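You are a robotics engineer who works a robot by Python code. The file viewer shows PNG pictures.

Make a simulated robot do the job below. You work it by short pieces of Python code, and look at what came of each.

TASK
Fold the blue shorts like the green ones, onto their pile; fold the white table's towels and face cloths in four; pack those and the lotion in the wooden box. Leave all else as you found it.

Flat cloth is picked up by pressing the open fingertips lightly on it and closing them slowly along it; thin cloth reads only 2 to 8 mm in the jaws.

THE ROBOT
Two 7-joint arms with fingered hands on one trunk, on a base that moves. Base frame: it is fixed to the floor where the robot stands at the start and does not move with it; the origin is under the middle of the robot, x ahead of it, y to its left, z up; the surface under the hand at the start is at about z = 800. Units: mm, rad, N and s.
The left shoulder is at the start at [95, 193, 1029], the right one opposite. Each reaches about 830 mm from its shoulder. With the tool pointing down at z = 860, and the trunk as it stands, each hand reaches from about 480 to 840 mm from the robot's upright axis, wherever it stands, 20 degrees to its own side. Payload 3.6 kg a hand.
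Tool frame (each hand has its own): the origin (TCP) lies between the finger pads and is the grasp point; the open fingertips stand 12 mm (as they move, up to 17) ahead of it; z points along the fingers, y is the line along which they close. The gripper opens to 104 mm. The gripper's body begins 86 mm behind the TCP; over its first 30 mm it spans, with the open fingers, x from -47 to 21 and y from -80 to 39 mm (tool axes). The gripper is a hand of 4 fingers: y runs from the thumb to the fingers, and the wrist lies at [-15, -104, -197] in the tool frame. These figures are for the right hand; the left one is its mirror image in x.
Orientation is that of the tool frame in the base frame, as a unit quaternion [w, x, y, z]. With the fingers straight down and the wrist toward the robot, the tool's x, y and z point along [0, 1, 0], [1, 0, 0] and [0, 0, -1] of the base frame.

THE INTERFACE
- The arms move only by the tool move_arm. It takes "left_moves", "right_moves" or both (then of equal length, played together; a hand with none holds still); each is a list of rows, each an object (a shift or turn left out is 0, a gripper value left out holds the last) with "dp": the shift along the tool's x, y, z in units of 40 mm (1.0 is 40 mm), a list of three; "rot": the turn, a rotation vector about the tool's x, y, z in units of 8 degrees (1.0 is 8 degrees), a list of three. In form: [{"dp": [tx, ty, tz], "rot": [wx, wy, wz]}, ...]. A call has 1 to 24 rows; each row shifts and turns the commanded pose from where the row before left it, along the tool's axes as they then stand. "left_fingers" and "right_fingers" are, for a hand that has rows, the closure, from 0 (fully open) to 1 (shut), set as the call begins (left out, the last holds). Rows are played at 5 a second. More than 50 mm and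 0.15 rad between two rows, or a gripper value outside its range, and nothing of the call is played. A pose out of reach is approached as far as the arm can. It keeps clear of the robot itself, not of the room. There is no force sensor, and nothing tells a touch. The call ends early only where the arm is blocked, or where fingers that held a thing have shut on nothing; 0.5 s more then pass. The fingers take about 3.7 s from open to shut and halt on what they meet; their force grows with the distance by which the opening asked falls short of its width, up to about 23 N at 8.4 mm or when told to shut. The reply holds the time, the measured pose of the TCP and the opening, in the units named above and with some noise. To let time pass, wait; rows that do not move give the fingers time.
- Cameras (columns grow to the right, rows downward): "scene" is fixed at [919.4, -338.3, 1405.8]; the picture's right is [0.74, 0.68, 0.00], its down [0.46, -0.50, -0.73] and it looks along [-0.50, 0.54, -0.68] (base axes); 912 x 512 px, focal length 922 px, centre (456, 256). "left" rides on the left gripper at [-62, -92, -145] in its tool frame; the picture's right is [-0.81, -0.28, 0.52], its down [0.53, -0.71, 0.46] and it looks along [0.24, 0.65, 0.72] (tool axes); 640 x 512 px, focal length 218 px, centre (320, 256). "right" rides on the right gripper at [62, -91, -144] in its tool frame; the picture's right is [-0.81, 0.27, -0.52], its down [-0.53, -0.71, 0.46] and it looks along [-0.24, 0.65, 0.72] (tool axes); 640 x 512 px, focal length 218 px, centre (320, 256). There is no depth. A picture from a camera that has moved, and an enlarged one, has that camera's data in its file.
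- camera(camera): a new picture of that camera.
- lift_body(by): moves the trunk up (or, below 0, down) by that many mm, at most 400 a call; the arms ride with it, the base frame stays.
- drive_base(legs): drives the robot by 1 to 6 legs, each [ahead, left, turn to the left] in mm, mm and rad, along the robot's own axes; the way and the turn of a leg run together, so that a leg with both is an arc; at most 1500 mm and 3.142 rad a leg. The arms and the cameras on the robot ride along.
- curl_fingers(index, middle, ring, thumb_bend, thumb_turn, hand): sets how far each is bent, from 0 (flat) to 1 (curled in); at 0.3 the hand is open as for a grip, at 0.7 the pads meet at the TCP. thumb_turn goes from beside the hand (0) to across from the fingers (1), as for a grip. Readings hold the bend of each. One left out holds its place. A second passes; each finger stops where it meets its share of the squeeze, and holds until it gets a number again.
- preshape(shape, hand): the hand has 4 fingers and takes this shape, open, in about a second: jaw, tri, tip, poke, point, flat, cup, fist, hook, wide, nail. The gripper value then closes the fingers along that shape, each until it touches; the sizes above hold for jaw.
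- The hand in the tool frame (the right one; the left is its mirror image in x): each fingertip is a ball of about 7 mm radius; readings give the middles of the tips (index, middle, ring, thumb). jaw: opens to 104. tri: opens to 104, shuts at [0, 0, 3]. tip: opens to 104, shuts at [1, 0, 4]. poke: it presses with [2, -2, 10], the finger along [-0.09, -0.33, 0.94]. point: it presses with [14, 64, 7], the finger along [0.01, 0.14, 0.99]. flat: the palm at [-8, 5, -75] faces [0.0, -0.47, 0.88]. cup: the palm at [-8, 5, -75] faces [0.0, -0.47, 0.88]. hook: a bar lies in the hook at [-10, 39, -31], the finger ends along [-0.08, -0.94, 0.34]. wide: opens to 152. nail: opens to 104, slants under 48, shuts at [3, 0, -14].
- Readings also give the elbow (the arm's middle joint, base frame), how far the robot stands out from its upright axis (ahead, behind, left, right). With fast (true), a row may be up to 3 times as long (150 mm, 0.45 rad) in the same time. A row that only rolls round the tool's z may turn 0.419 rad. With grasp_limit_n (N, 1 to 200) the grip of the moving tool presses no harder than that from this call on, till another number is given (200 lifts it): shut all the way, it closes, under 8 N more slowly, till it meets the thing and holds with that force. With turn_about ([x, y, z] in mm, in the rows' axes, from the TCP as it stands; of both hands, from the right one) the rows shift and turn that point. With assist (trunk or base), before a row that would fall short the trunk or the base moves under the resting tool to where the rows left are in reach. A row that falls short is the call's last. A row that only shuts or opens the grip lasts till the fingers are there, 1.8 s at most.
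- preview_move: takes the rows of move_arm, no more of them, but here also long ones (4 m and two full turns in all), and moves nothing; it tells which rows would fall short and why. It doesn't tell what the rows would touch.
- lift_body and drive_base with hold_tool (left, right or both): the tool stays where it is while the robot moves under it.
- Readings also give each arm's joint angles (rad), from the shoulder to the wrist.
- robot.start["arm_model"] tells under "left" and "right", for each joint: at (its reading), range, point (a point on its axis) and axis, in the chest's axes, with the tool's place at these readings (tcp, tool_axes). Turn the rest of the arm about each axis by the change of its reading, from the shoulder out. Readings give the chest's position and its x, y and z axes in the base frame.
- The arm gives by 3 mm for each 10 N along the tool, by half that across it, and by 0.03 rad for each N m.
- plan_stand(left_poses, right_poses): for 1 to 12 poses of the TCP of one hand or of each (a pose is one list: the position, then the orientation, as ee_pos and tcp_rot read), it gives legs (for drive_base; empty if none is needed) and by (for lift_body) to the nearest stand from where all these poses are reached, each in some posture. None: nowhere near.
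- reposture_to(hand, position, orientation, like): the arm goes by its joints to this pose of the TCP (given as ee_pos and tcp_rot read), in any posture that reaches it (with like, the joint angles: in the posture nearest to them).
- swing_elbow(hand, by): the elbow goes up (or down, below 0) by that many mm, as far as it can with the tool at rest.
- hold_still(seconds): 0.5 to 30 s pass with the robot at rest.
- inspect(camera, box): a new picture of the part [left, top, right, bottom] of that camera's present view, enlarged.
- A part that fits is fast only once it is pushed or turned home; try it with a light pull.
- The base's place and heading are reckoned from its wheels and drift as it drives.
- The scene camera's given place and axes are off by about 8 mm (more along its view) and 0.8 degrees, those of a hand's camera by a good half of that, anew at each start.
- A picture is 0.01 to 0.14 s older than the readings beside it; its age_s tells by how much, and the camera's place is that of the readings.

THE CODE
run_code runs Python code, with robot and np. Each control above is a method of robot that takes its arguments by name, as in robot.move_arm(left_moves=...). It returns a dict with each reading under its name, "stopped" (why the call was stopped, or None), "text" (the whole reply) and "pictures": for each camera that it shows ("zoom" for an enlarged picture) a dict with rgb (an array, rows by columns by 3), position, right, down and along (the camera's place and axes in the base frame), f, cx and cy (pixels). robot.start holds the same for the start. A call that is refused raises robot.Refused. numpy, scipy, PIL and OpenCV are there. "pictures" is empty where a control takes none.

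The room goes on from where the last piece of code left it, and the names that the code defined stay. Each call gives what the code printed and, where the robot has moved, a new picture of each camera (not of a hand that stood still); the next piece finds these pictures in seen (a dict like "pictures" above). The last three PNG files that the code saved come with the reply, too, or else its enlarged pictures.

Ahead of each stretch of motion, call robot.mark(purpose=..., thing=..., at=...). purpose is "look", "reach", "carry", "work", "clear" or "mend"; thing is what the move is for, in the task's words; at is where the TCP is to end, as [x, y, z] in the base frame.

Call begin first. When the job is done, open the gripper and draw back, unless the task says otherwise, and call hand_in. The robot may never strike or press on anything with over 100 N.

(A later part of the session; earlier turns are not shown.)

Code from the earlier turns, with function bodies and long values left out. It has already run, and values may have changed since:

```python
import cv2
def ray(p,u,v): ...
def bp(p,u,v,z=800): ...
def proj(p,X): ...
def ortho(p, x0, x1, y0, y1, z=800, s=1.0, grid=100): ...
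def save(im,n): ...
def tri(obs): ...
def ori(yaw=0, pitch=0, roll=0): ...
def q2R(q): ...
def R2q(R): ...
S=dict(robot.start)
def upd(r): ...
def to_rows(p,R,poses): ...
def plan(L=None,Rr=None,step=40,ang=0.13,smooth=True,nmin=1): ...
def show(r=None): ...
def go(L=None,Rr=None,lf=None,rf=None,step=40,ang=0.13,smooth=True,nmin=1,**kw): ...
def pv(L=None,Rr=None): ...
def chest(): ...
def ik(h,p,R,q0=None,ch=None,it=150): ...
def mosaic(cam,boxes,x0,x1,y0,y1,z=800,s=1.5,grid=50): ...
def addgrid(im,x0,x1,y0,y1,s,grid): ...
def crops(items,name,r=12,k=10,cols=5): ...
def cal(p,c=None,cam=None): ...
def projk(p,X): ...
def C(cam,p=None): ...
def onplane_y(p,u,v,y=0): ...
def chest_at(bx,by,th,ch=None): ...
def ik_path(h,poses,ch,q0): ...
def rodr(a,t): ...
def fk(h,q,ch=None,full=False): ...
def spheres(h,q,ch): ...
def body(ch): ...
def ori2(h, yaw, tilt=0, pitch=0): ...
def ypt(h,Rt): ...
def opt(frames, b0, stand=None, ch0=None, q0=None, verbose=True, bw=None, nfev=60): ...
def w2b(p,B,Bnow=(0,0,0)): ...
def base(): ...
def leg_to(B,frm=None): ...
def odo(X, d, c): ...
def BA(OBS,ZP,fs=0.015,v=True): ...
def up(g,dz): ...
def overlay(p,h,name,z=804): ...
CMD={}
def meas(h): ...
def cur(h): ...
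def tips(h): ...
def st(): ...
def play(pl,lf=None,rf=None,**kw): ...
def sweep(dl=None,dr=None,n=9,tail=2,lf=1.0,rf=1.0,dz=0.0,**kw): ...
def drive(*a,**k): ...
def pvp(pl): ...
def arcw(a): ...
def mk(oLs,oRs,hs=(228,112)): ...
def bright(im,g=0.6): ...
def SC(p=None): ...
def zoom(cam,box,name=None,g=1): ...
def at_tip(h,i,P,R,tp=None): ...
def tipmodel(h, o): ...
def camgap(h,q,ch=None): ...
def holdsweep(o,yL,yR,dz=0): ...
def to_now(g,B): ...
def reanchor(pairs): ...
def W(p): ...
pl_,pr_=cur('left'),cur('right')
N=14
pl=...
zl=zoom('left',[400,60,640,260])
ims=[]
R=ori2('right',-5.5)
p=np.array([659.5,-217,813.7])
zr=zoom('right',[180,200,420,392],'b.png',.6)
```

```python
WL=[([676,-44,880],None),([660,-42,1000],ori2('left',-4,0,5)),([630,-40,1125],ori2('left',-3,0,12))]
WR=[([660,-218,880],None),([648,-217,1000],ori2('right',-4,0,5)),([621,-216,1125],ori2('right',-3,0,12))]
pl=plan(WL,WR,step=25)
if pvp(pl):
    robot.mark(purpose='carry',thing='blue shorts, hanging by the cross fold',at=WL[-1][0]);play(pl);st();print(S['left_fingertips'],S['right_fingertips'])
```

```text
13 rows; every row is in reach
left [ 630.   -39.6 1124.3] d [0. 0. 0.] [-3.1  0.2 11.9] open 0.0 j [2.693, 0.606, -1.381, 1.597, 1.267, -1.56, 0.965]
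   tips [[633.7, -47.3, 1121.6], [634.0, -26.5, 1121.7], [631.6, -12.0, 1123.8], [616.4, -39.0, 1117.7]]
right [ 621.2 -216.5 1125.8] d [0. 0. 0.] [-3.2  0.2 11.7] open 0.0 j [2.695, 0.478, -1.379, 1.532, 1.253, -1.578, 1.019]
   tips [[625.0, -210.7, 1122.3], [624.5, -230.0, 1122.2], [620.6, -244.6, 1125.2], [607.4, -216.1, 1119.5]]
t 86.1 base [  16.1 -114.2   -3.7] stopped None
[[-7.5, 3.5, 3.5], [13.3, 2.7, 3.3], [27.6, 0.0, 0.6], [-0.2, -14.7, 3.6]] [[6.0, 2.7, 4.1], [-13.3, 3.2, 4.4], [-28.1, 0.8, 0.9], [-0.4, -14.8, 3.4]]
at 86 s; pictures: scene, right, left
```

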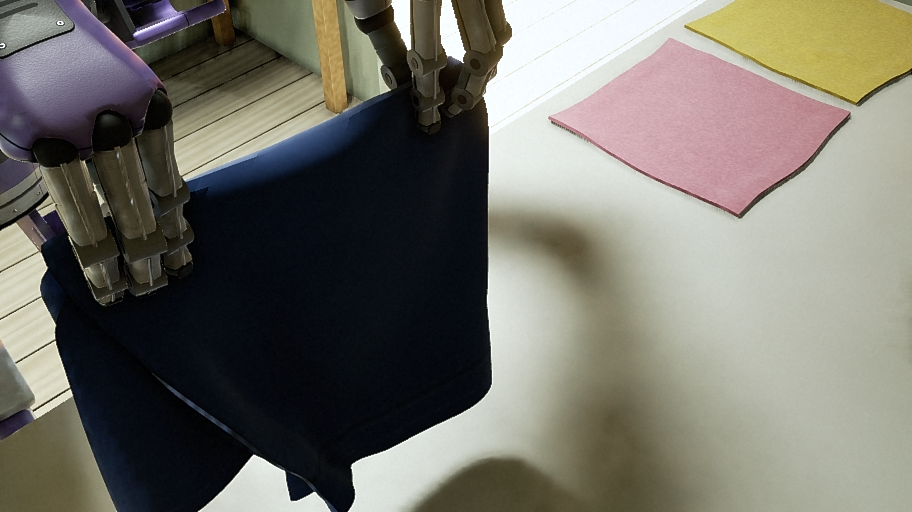

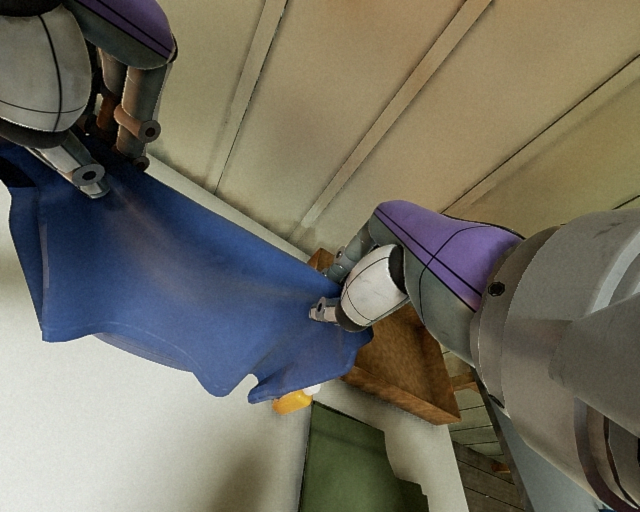

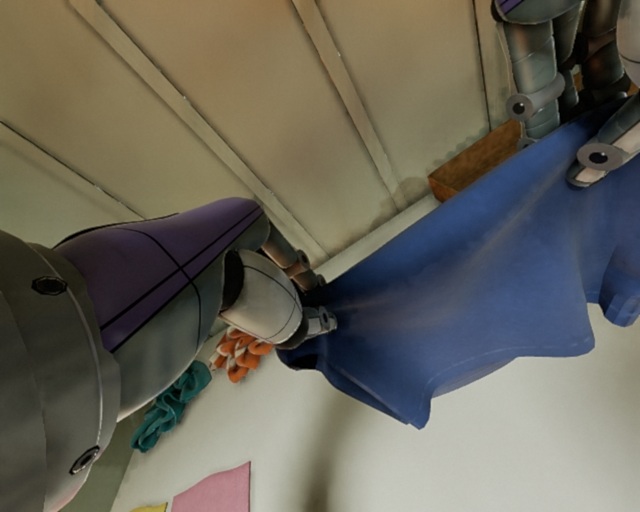

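```python
zr=zoom('right',[0,130,400,450],'a.png',.6);zl=zoom('left',[260,100,640,440],'b.png',.6)
save(bright(SC()['rgb'],.5),'c.png')
R_=C('right');L_=C('left')
print(tri([(R_,45,341),(L_,420,429)]),tri([(R_,220,396),(L_,590,352)]),tri([(R_,250,403),(L_,615,325)]))
print(bp(R_,313,401,820),bp(R_,385,432,820),bp(R_,419,484,819))
```

```text
(array([572.56643531, -29.70775233, 941.6523785 ]), [array([-1.2,  0.8]), array([-0.3, -1. ])]) (array([ 569.10783241, -198.46882188,  957.19705854]), [array([-0.9,  1.3]), array([-1.4, -1.7])]) (array([ 584.86180913, -248.03279541,  914.60356055]), [array([ 0.7, -1.4]), array([1.7, 1.6])])
[ 641.1699145  -401.82201172  820.        ] [ 631.75033907 -598.57335673  820.        ] [ 562.73443802 -687.17948395  819.        ]
at 88 s; pictures: a.png, b.png, c.png
```

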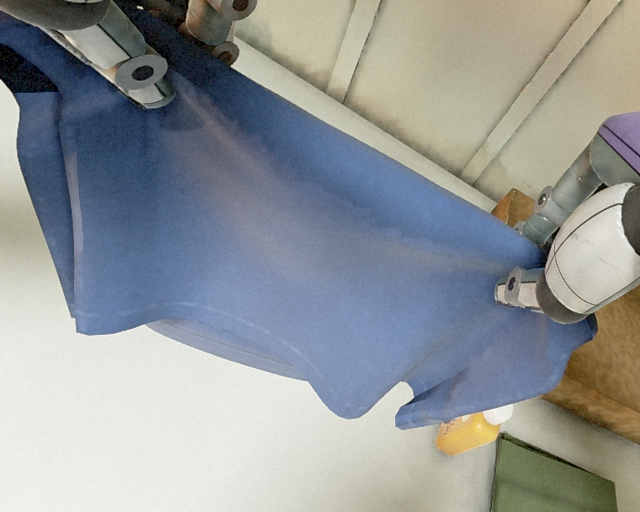

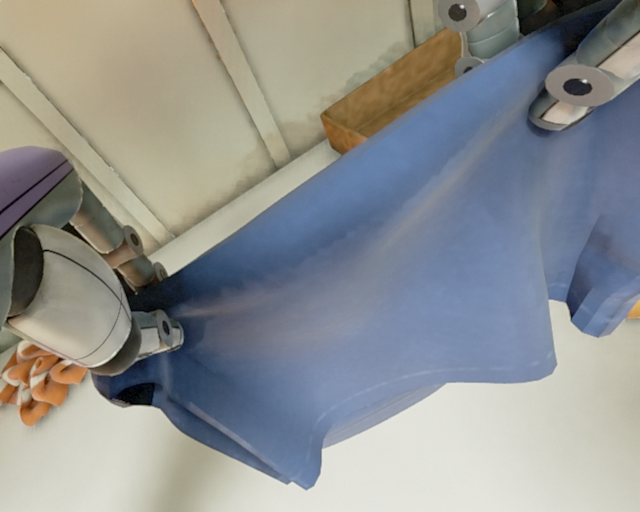

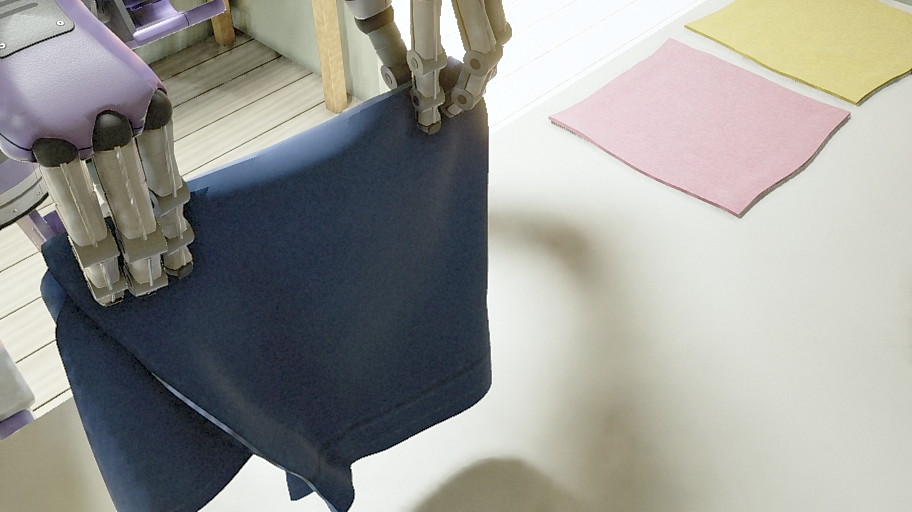

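```python
robot.mark(purpose='carry',thing='blue shorts to the green pile',at=[470,-454,1125])
drive((-105,-140,-3.7),(-140,-555,-1));st()
```

```text
left [ 471.5 -451.2 1124.1] d [0. 0. 0.] [ 0.2 -0.3 12. ] open 0.0 j [2.691, 0.609, -1.377, 1.6, 1.269, -1.557, 0.97]
   tips [[475.7, -458.7, 1121.4], [474.8, -437.9, 1121.4], [471.6, -423.6, 1123.3], [457.9, -451.5, 1117.5]]
right [ 472.2 -628.3 1125.7] d [0. 0. 0.] [ 0.1  0.  11.8] open 0.0 j [2.693, 0.483, -1.377, 1.539, 1.251, -1.573, 1.019]
   tips [[475.7, -622.3, 1122.2], [476.3, -641.6, 1122.1], [473.2, -656.4, 1125.0], [458.4, -628.7, 1119.3]]
t 93.0 base [-138.8 -563.5   -0.2] stopped None
at 93 s; pictures: scene, right, left
```

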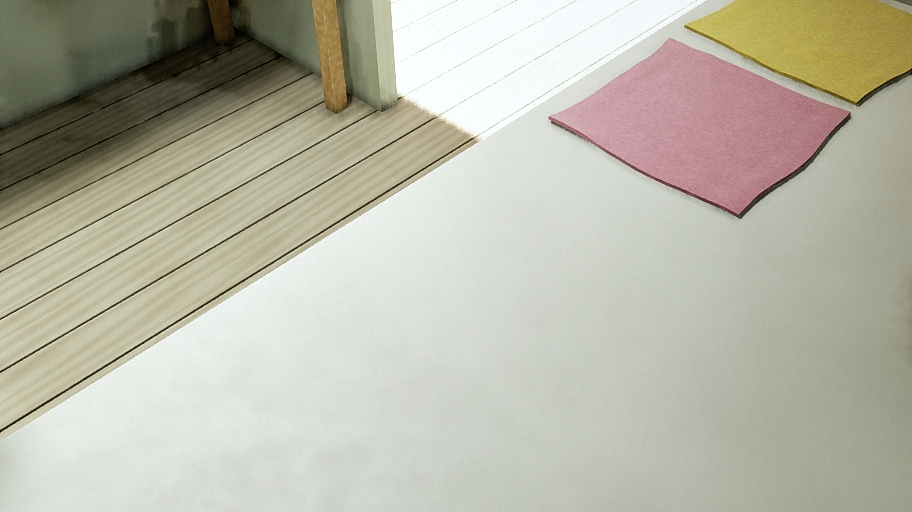

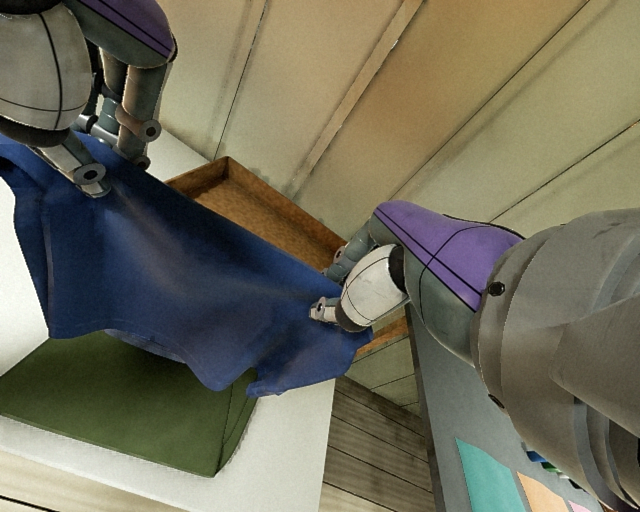

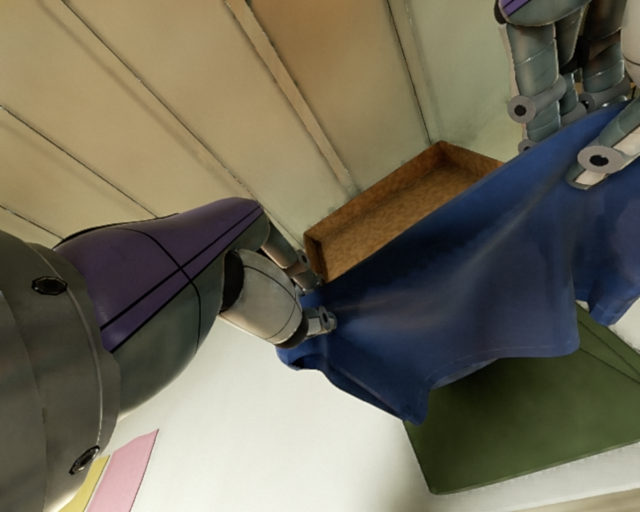

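```python
R_=C('right');L_=C('left')
print('pile nl',bp(L_,432,494,820),'left edge',bp(L_,403,422,820),'nr',bp(R_,213,477,820),bp(R_,222,430,820))
print('box fl',tri([(R_,228,157),(L_,303,233)]),'fr',bp(L_,441,140,883),'table right',bp(R_,322,500,800),'side table',bp(R_,440,500,800),bp(R_,412,330,800))
print(tri([(R_,49,337),(L_,419,425)]),tri([(R_,218,391),(L_,577,349)]),tri([(R_,251,397),(L_,609,325)]))
yl,yr=-453,-635
pts=[(600,1125,28),(662,1095,38),(640,1060,38),(570,985,38),(470,895,40),(405,848,42),(393,843,42)]
def lay(pts): return [([x,yl,z],ori2('left',0,0,p)) for x,z,p in pts],[([x,yr,z],ori2('right',0,0,p)) for x,z,p in pts]
pvp(plan(*lay(pts),step=30))
```

```text
pile nl [ 372.25264397 -400.79658717  820.        ] left edge [ 450.97909772 -399.06984176  820.        ] nr [ 369.50641453 -676.27857515  820.        ] [ 417.45276467 -662.56649486  820.        ]
box fl (array([1035.83348841, -319.11612141,  874.06427108]), [array([ 0.3, -0.5]), array([0.3, 0.5])]) fr [1004.82764538 -825.43004281  883.        ] table right [ 380.81417311 -871.64013033  800.        ] side table [  434.22972449 -1186.19390586   800.        ] [  877.15414131 -1207.04012627   800.        ]
(array([ 413.73689241, -451.91966582,  960.33337435]), [array([-0.7,  0.5]), array([-0.2, -0.6])]) (array([ 423.58269081, -608.97463164,  961.64108022]), [array([-0.2,  0.3]), array([-0.3, -0.4])]) (array([ 439.78753177, -656.61222083,  927.37991831]), [array([-0.2,  0.3]), array([-0.3, -0.4])])
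20 rows; every row is in reach
at 95 s; pictures: scene
```

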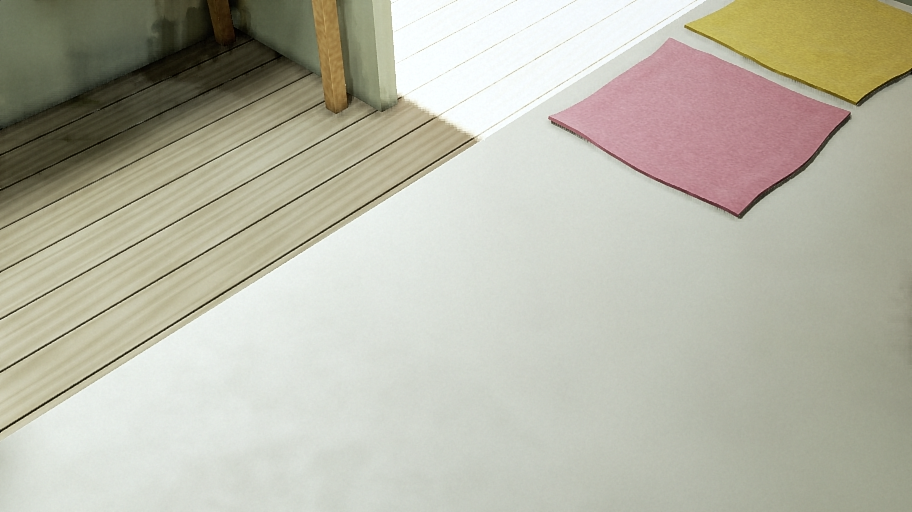

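```python
pl=plan(*lay([(600,1125,28),(668,1095,40)]),step=25)
if pvp(pl):
    robot.mark(purpose='carry',thing='blue shorts onto the green pile',at=[668,yl,1095]);play(pl);st();print(S['right_elbow'],S['left_elbow'])
    zr=zoom('right',[0,130,400,450],'a.png',.6);zl=zoom('left',[260,140,640,480],'b.png',.6)
```

```text
9 rows; every row is in reach
left [ 668.5 -454.8 1094.6] d [0. 0. 0.] [-0.5  0.2 39.9] open 0.0 j [2.456, 0.442, -1.503, 1.187, 0.674, -0.901, 1.038]
   tips [[674.6, -462.1, 1093.8], [673.5, -442.1, 1094.0], [669.1, -427.2, 1094.2], [659.2, -454.8, 1083.7]]
right [ 668.2 -634.6 1094.8] d [0. 0. 0.] [ 0.5  0.1 39.9] open 0.0 j [2.449, 0.344, -1.489, 1.14, 0.639, -0.932, 1.066]
   tips [[672.9, -628.6, 1093.4], [673.3, -641.7, 1092.5], [669.6, -662.7, 1094.7], [658.1, -634.0, 1083.8]]
t 97.0 base [-138.7 -563.8   -0.2] stopped None
[250.0, -834.0, 1106.0] [243.0, -264.0, 1105.0]
at 98 s; pictures: scene, right, left, a.png, b.png
```

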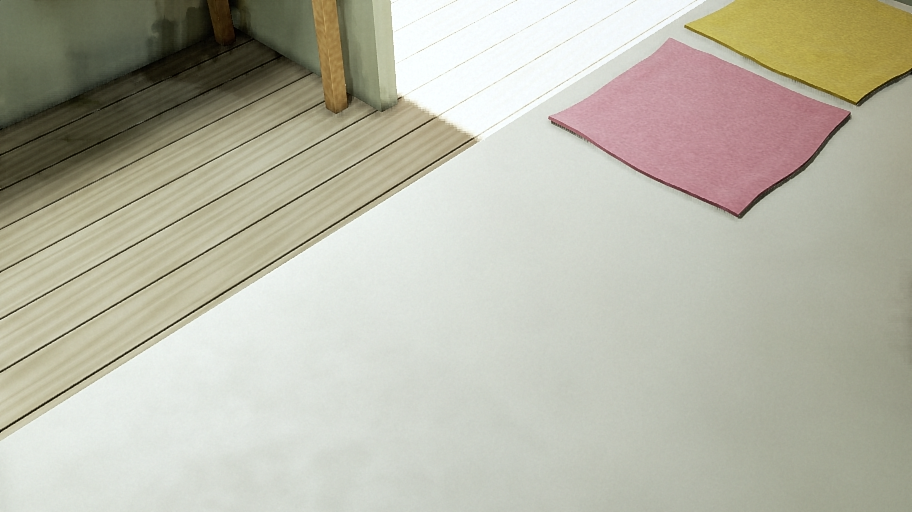

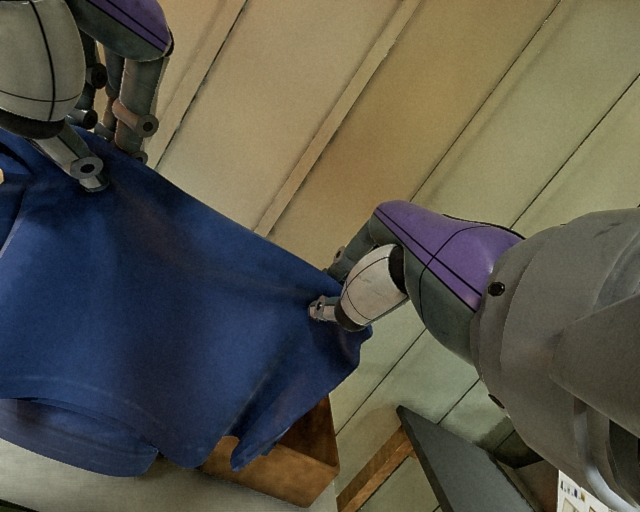

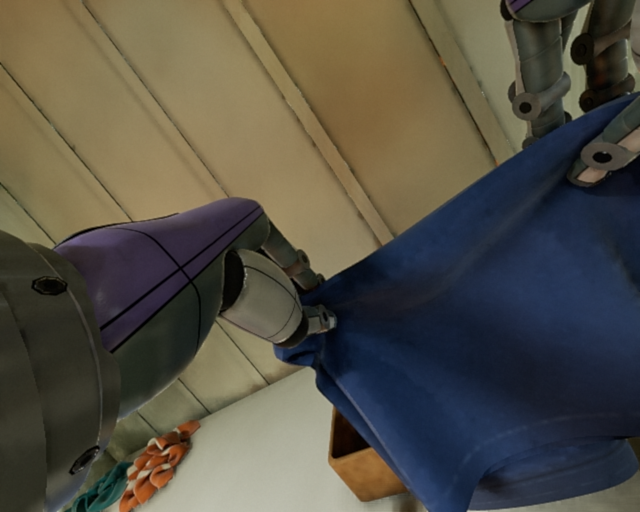

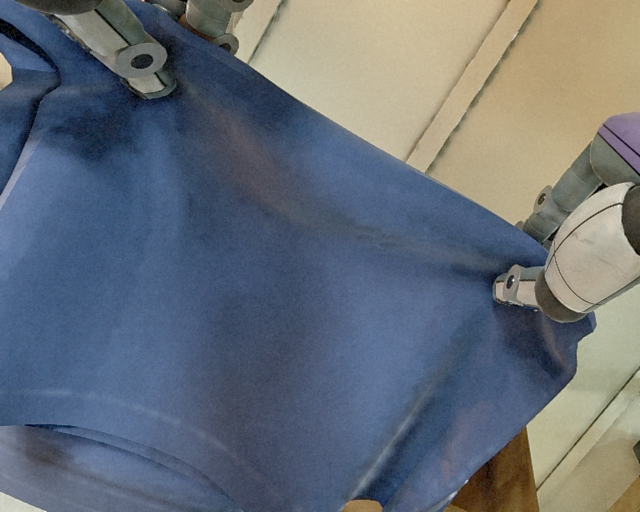

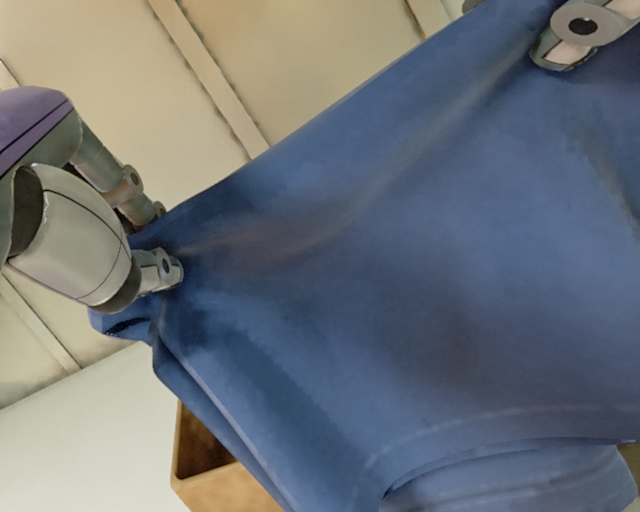

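```python
yl,yr=-452,-636
pl=plan(*lay([(657,1055,40),(612,1000,40),(525,928,40),(445,872,41),(404,849,42)]),step=20)
if pvp(pl):
    robot.mark(purpose='carry',thing='blue shorts onto the green pile',at=[404,yl,849]);play(pl);st();print(S['right_elbow'],S['left_elbow'])
    zr=zoom('right',[0,130,460,500],'a.png',.6);zl=zoom('left',[180,130,640,500],'b.png',.6)
```

```text
19 rows; every row is in reach
left [ 404.4 -453.3  852.6] d [0. 0. 0.] [ 0.3  0.1 42.5] open 0.0 j [1.951, 0.857, -1.742, 2.419, -0.197, -1.59, 1.684]
   tips [[410.6, -460.6, 852.1], [410.7, -442.7, 852.5], [406.2, -425.6, 853.3], [395.6, -453.4, 841.3]]
right [ 404.4 -634.8  852.2] d [0. 0. 0.] [-0.6 -0.5 42.7] open 0.0 j [2.005, 0.696, -1.796, 2.37, -0.162, -1.688, 1.733]
   tips [[410.5, -628.6, 851.0], [411.6, -641.6, 850.8], [405.6, -663.0, 852.7], [395.3, -632.8, 839.6]]
t 103.4 base [-138.7 -563.8   -0.2] stopped None
[207.0, -934.0, 974.0] [176.0, -154.0, 970.0]
at 104 s; pictures: scene, right, left, a.png, b.png
```

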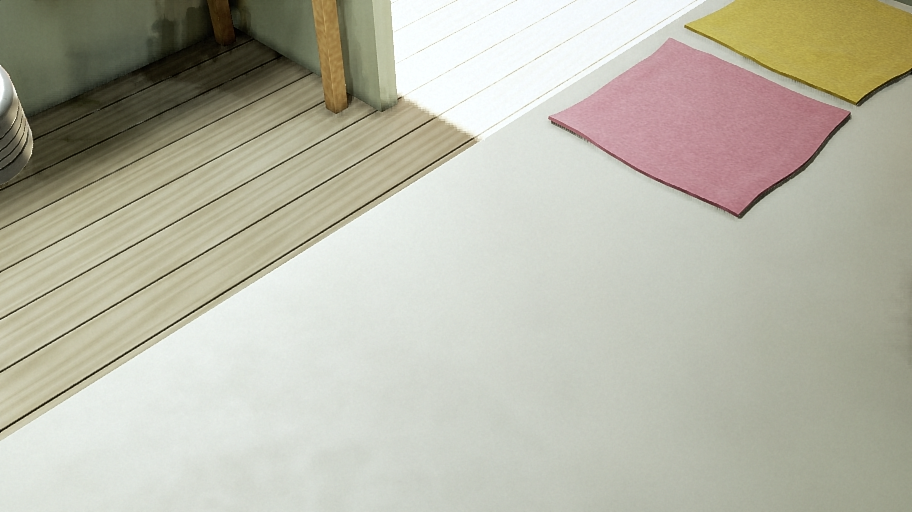

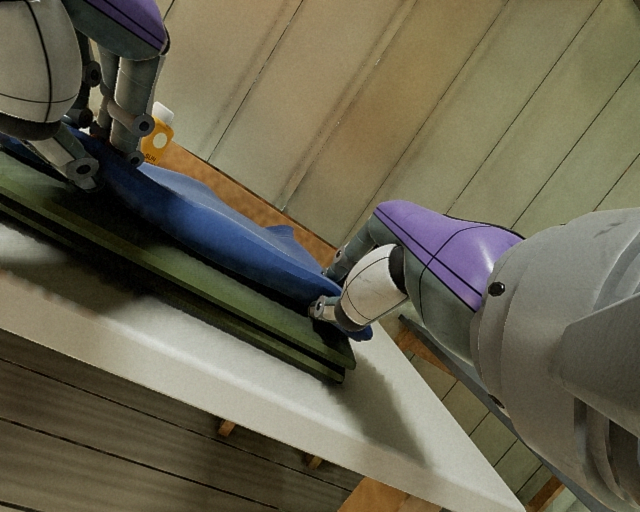

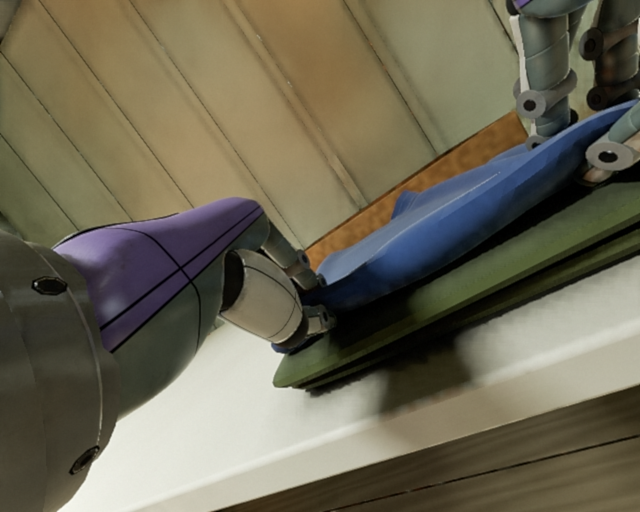

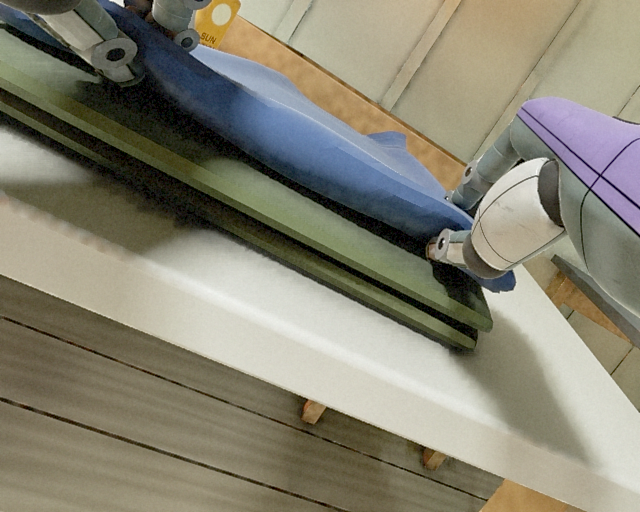

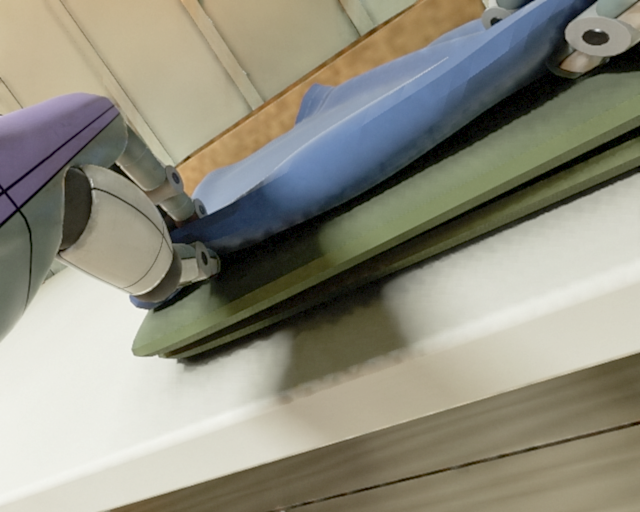

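```python
robot.mark(purpose='clear',thing='blue shorts',at=[420,-430,1030])
pl={}
for h in('left','right'):
    p,R=meas(h);p=np.array([404,yl if h=='left' else yr,849.]);R=ori2(h,0,0,42);CMD[h]=(p,R);y=R.apply([0,1,0])
    pl[h]=[(p+y*17*(i+1)/7+[-8*(i+1)/7,0,min(5,3*(i+1))],R) for i in range(7)]
play(pl,0.62,0.62);st()
WL=[([372,yl,876],ori2('left',0,0,40)),([362,yl+5,910],ori2('left',0,0,30)),([420,-400,1030],ori2('left',0,0,5))]
WR=[([372,yr,876],ori2('right',0,0,40)),([362,yr-5,910],ori2('right',0,0,30)),([420,-690,1030],ori2('right',0,0,5))]
pl=plan(WL,WR,step=28)
if pvp(pl): play(pl,0.5,0.5);st()
```

```text
left [ 407.7 -452.7  865.2] d [0. 0. 0.] [ 0.3  0.3 42. ] open 40.6 j [1.977, 0.86, -1.705, 2.426, -0.136, -1.587, 1.658]
   tips [[431.1, -458.7, 881.2], [430.4, -441.4, 879.8], [427.7, -424.7, 883.3], [389.3, -452.4, 844.1]]
right [ 408.6 -635.6  865.5] d [0. 0. 0.] [-0.5 -0.4 42.1] open 40.9 j [2.03, 0.705, -1.754, 2.375, -0.103, -1.677, 1.703]
   tips [[430.9, -629.5, 881.0], [431.3, -646.4, 880.6], [428.9, -664.1, 883.5], [389.2, -635.1, 845.0]]
t 105.3 base [-138.8 -563.8   -0.2] stopped None
9 rows; left hand would fall short: row 2, 3, 4, 5 (row 2: joint 4 at its end (1 is at the shoulder); short by 22.0 mm and 0.07 rad; another posture of the arm reaches the last pose; with assist the robot looks for a place from which the rows are in reach) | right hand would fall short: row 2, 3 (row 2: joint 4 at its end (1 is at the shoulder); short by 4.0 mm and 0.0 rad; another posture of the arm reaches the last pose; with assist the robot looks for a place from which the rows are in reach)
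at 105 s; pictures: scene, right, left
```

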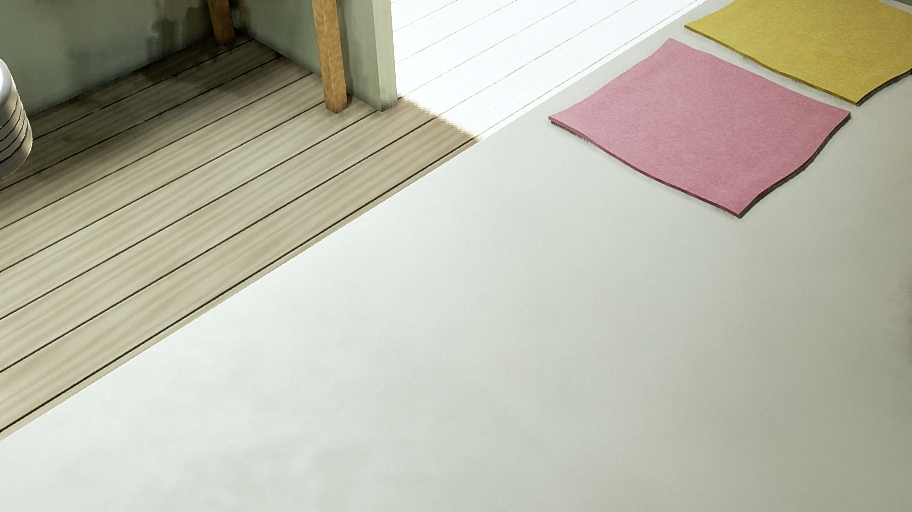

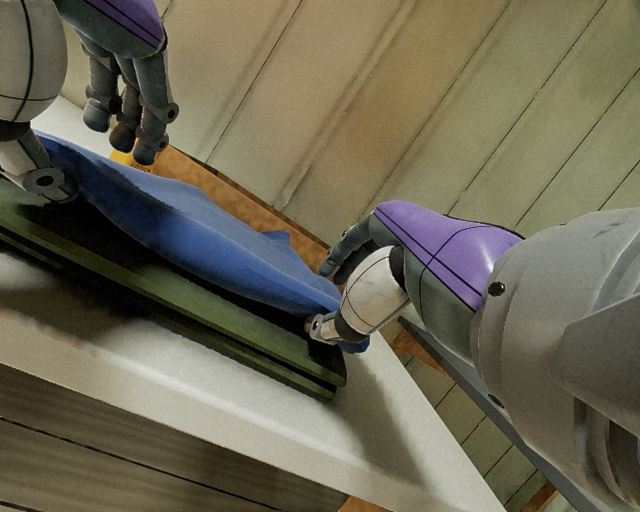

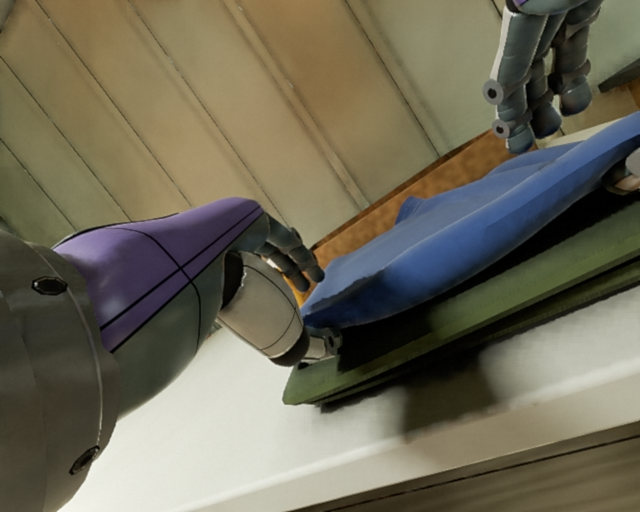

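```python
WL=[([385,yl,867],ori2('left',0,0,28)),([378,yl,885],ori2('left',0,0,15)),([390,yl+10,930],ori2('left',0,0,5)),([450,-380,1020],ori2('left',0,0,0))]
WR=[([385,yr,867],ori2('right',0,0,28)),([378,yr,885],ori2('right',0,0,15)),([390,yr-10,930],ori2('right',0,0,5)),([450,-700,1020],ori2('right',0,0,0))]
pl=plan(WL,WR,step=30,ang=0.1)
if pvp(pl):
    play(pl,0.5,0.5);st()
    zl=zoom('left',[300,100,640,400]);zr=zoom('right',[0,100,340,400])
    save(np.hstack([bright(ortho(p,320,720,-780,-330,z=838,s=1.5,grid=50),.65) for p in(C('left'),C('right'))]),'a.png')
```

```text
11 rows; every row is in reach
left [ 450.1 -379.2 1020.1] d [0. 0. 0.] [-0.4 -0.4 -0.2] open 50.1 j [2.442, 0.831, -1.285, 1.744, 1.307, -1.592, 0.873]
   tips [[482.8, -385.1, 1016.4], [482.9, -369.3, 1015.7], [484.2, -351.6, 1019.6], [415.9, -379.0, 1016.9]]
right [ 450.7 -699.5 1020.8] d [0. 0. 0.] [ 0.2 -0.   0. ] open 50.7 j [2.423, 0.698, -1.258, 1.728, 1.257, -1.644, 0.963]
   tips [[483.6, -693.6, 1016.2], [482.7, -710.0, 1016.6], [483.9, -727.1, 1021.0], [416.4, -699.7, 1017.1]]
t 108.0 base [-138.7 -563.8   -0.2] stopped None
at 108 s; pictures: scene, right, left, a.png
```

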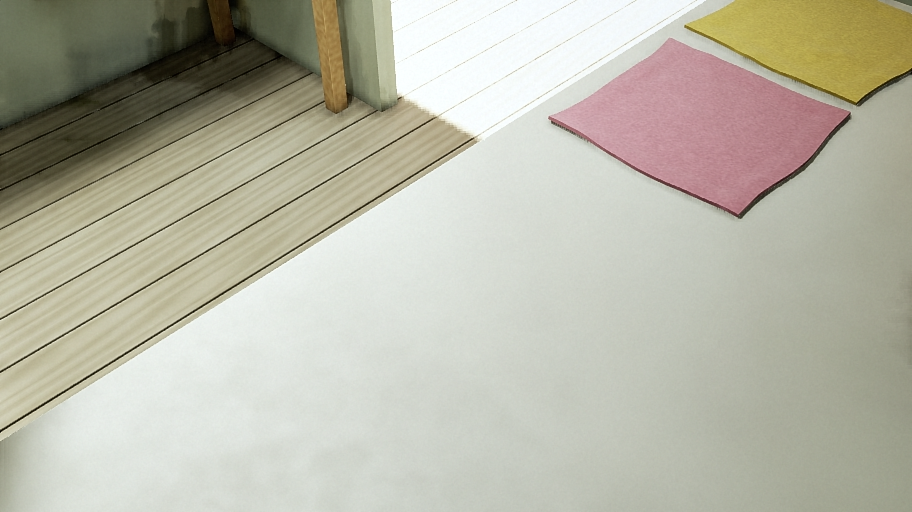

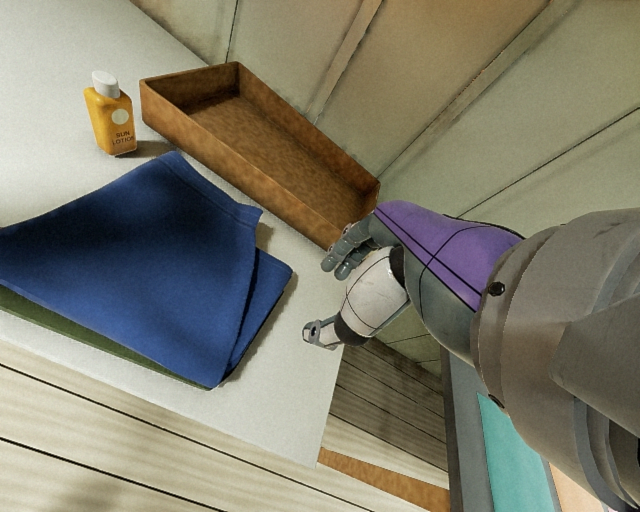

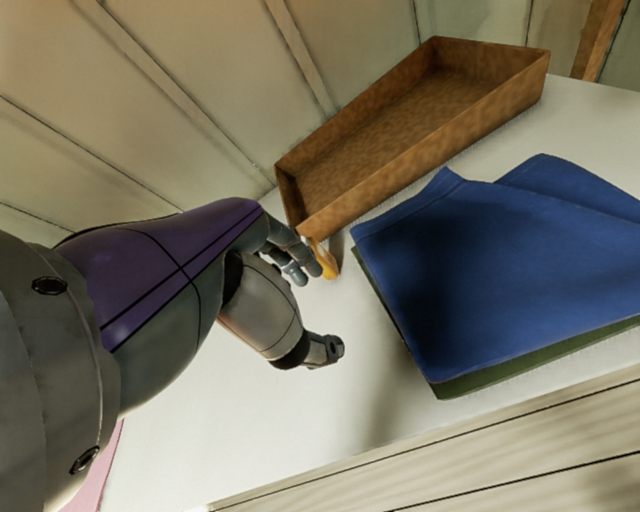

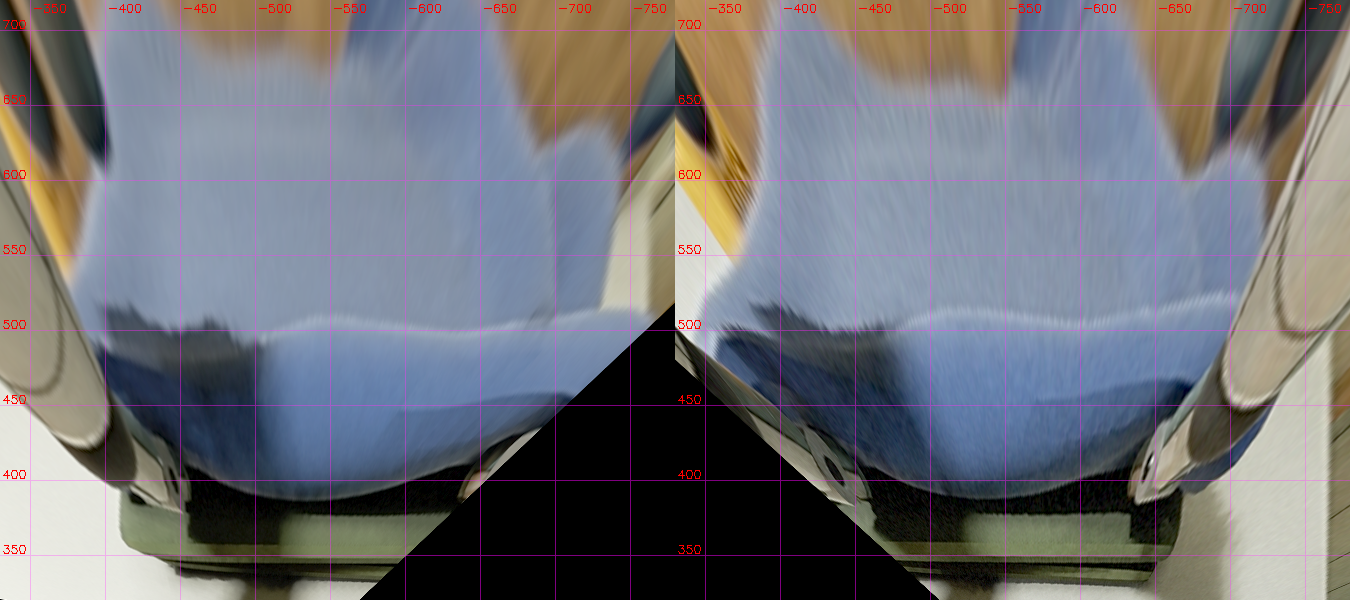

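```python
L_,R_=C('left'),C('right')
save(np.hstack([bright(ortho(p,320,720,-780,-330,z=838,s=1.5,grid=50),.65) for p in(L_,R_)]),'a.png')
zoom('right',[0,130,320,400],'b.png',.65);zoom('left',[330,140,640,410],'c.png',.65)
print('box fl',tri([(R_,238,62),(L_,275,165)]),'nl',tri([(R_,140,81),(L_,297,230)]),'fr',tri([(R_,380,181),(L_,435,36)]),'nr',bp(L_,550,51,881),bp(L_,541,98,800))
```

```text
box fl (array([1022.66546528, -324.78501736,  879.7612891 ]), [array([-0.3,  0.8]), array([-0.4, -0.6])]) nl (array([ 701.62973311, -328.87518175,  892.28093628]), [array([-0.7,  1.2]), array([-0.6, -0.9])]) fr (array([1002.45285028, -825.60977981,  883.29601986]), [array([-0.7,  0.7]), array([-0.4, -1.4])]) nr [ 707.31337507 -820.3662149   881.        ] [ 711.92577957 -827.73334187  800.        ]
at 108 s; pictures: a.png, b.png, c.png
```

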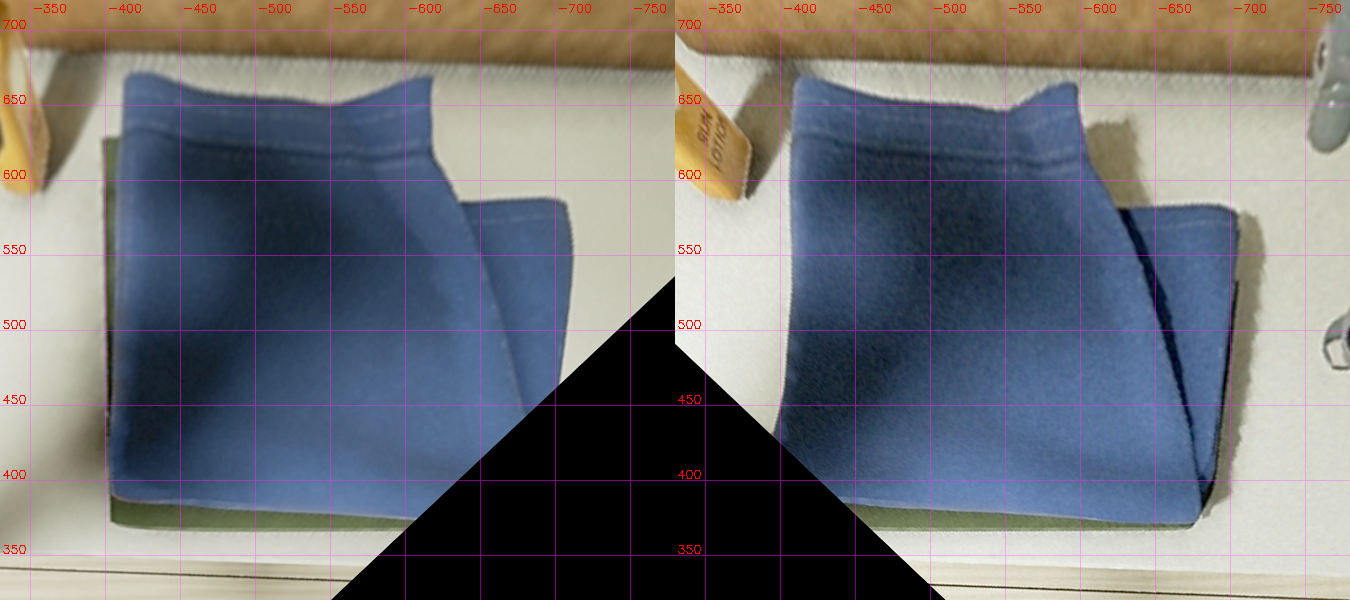

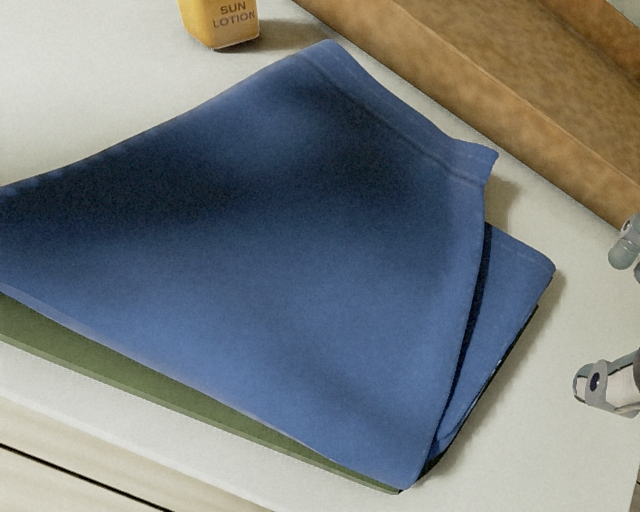

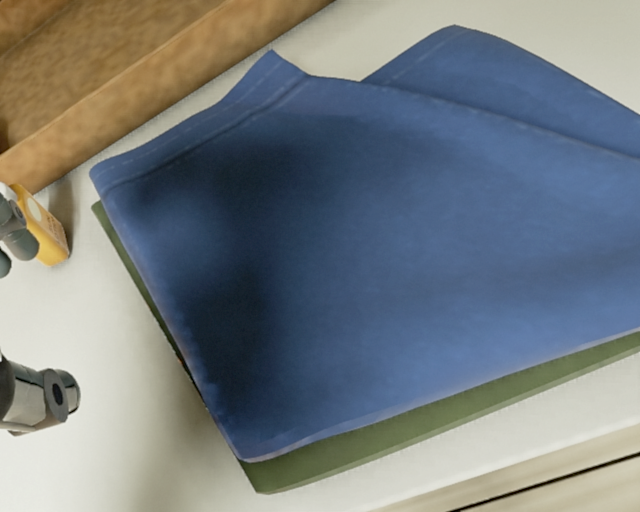

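```python
robot.mark(purpose='reach',thing='orange towel',at=[770,420,1020])
drive((180,400,-1));st();show()
```

```text
left [ 757.8  605.5 1020.3] d [0. 0. 0.] [ 0.5 -0.3 -0. ] open 50.1 j [2.442, 0.831, -1.285, 1.745, 1.304, -1.592, 0.876]
   tips [[790.6, 600.2, 1016.7], [790.4, 616.0, 1016.0], [791.5, 633.6, 1019.9], [723.6, 605.2, 1017.0]]
right [ 762.3  285.9 1020.4] d [0. 0. 0.] [0.8 0.  0.2] open 50.7 j [2.423, 0.698, -1.258, 1.733, 1.255, -1.644, 0.967]
   tips [[795.1, 292.2, 1015.9], [794.5, 275.8, 1016.3], [795.8, 258.7, 1020.7], [728.0, 285.3, 1016.6]]
t 116.9 base [171.4 410.6   0.5] stopped None
left [757.8, 605.5, 1020.3] [0.002, 0.704, 0.71, -0.002] open 50.1 j [2.442, 0.831, -1.285, 1.745, 1.304, -1.592, 0.876] elb [486.0, 822.0, 1094.0]
right [762.3, 285.9, 1020.4] [0.001, 0.702, 0.712, 0.001] open 50.7 j [2.423, 0.698, -1.258, 1.733, 1.255, -1.644, 0.967] elb [520.0, 46.0, 1096.0]
t 116.9 base [171.4, 410.6, 0.008] chest [251.0, 415.4, 1043.1] stopped None
at 117 s; pictures: scene, right, left
```

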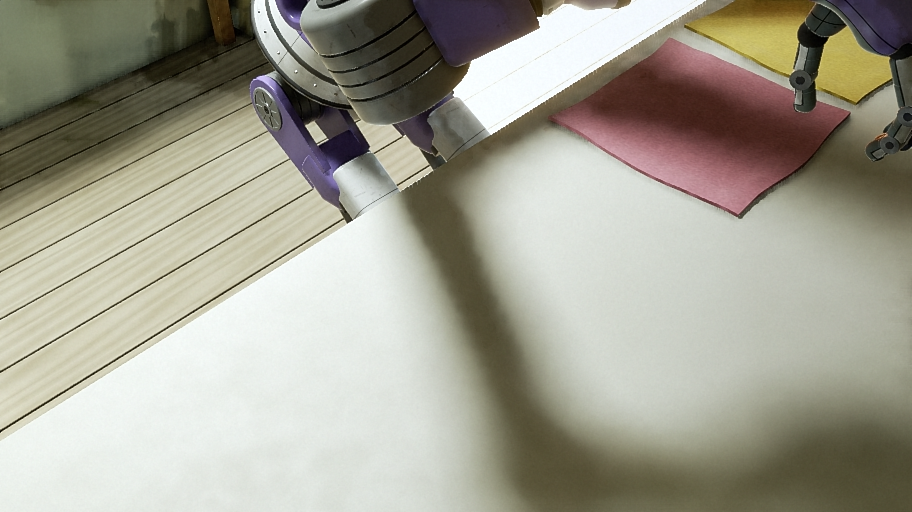

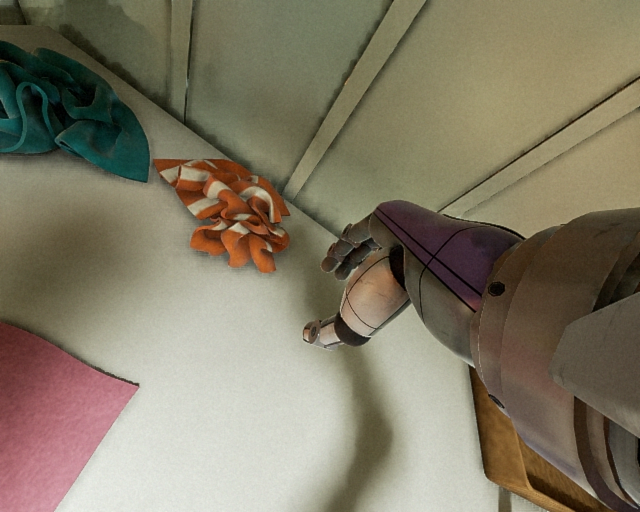

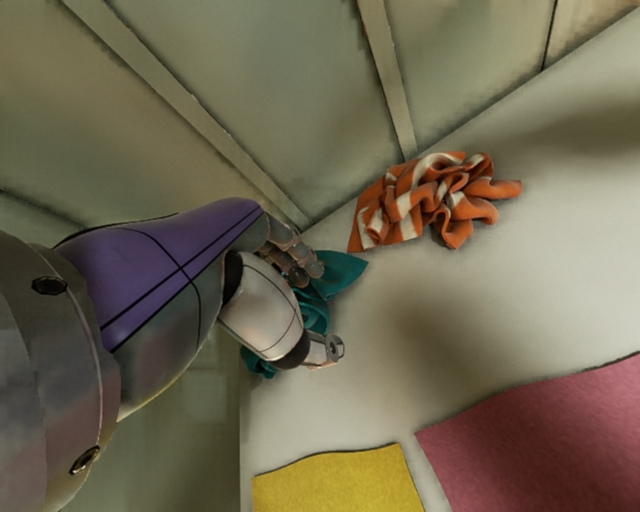

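```python
L_,R_=C('left'),C('right')
reanchor([((664.7,367.4),bp(R_,139,385,806)),((669.7,617.3),bp(L_,415,434,806)),((666.9,638.6),bp(L_,398,443,807))])
zl=zoom('left',[340,125,530,277],'a.png',.7);zr=zoom('right',[145,140,305,280],'b.png',.7)
zt=zoom('right',[0,30,175,190],'c.png',.55)
```

```text
odo [-8.4735 13.0717  0.0273] [array([-0. , -0.6]), array([0.5, 1.9]), array([-0.4, -1.3])]
at 117 s; pictures: a.png, b.png, c.png
```

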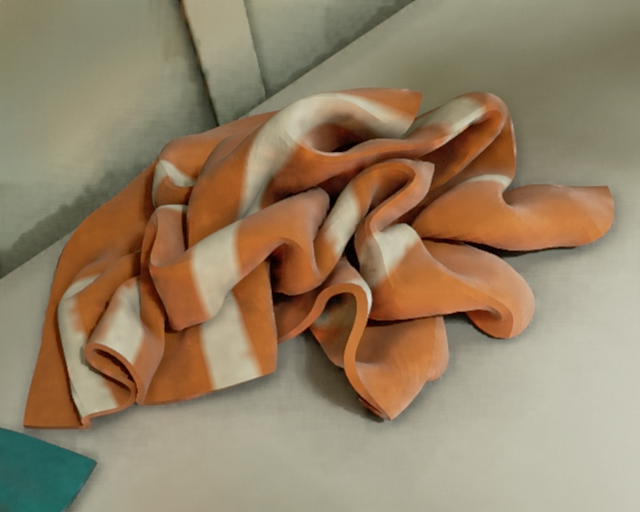

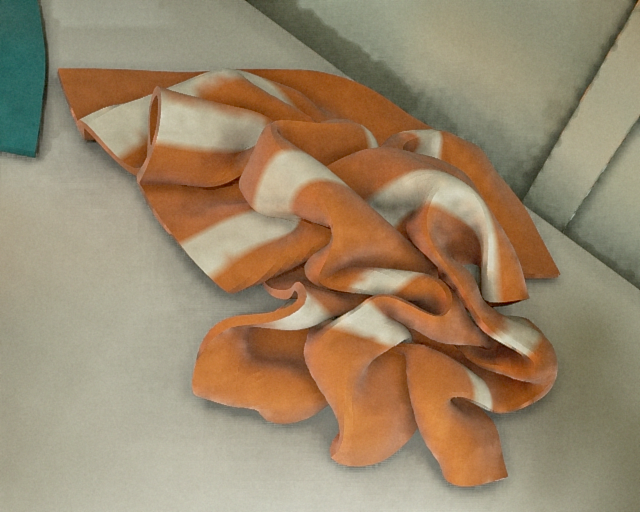

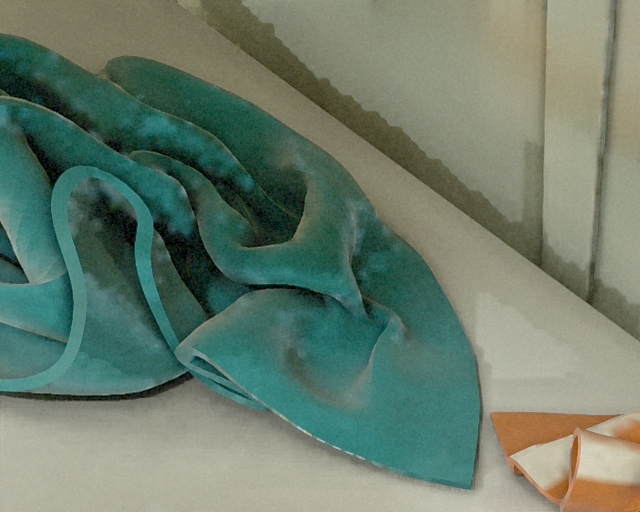

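```python
for n,a,b in (('A',(24,426),(58,69)),('A1',(83,424),(78,122)),('B',(419,92),(559,277)),('D',(612,187),(507,478)),('C',(391,419),(193,386)),('Cpk',(343,284),(299,283)),('Cmid',(350,365),(213,328)),('k',(275,371),(229,293)),('k2',(137,404),(139,181)),('top',(432,162),(449,283)),('tealA',(97,461),(37,157)),('lobe',(510,337),(333,458))):
    X,e=tri([(zl,*a),(zr,*b)]);print(n,X.round(),e)
save(np.hstack([bright(ortho(p,800,1100,270,650,z=808,s=2,grid=50),.7) for p in(zl,zr)]),'a.png')
zl2=zoom('left',[420,195,480,255],'b.png',.7);zr2=zoom('right',[182,205,242,265],'c.png',.7)
print('wall',tri([(L_,403,163),(R_,283,194)]),'tbl far',bp(L_,500,98,800),bp(R_,80,48,800),'tbl left',bp(L_,241,480,800))
```

```text
A [961. 603. 806.] [array([0.8, 1.1]), array([ 0.9, -1.3])]
A1 [933. 571. 815.] [array([0.4, 0.6]), array([ 0.4, -0.6])]
B [976. 342. 859.] [array([ -6.5, -15.1]), array([-9.7, 11.5])]
D [894. 306. 806.] [array([1.9, 2.5]), array([ 1.3, -2.1])]
C [843. 448. 815.] [array([0.3, 0.4]), array([ 0.2, -0.3])]
Cpk [889. 435. 859.] [array([0.6, 1. ]), array([ 0.6, -0.9])]
Cmid [860. 452. 841.] [array([3.1, 4.2]), array([ 3.1, -4.2])]
k [903. 471. 804.] [array([1.5, 2.2]), array([ 1.6, -2.2])]
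k2 [932. 539. 802.] [array([1.3, 2. ]), array([ 1.5, -2.1])]
top [909. 382. 885.] [array([ -5.8, -10.9]), array([-7.4,  9.2])]
tealA [913. 575. 801.] [array([1.5, 2.3]), array([ 2. , -2.5])]
lobe [854. 384. 803.] [array([2. , 2.5]), array([ 1.6, -2.3])]
wall (array([1136.00211577,  385.69662914,  767.66352916]), [array([-0.1, -0.2]), array([-0.1,  0.2])]) tbl far [1091.69088081  184.50458317  800.        ] [1101.56555574  863.96734265  800.        ] tbl left [677.36814534 929.59707362 800.        ]
at 117 s; pictures: a.png, b.png, c.png
```

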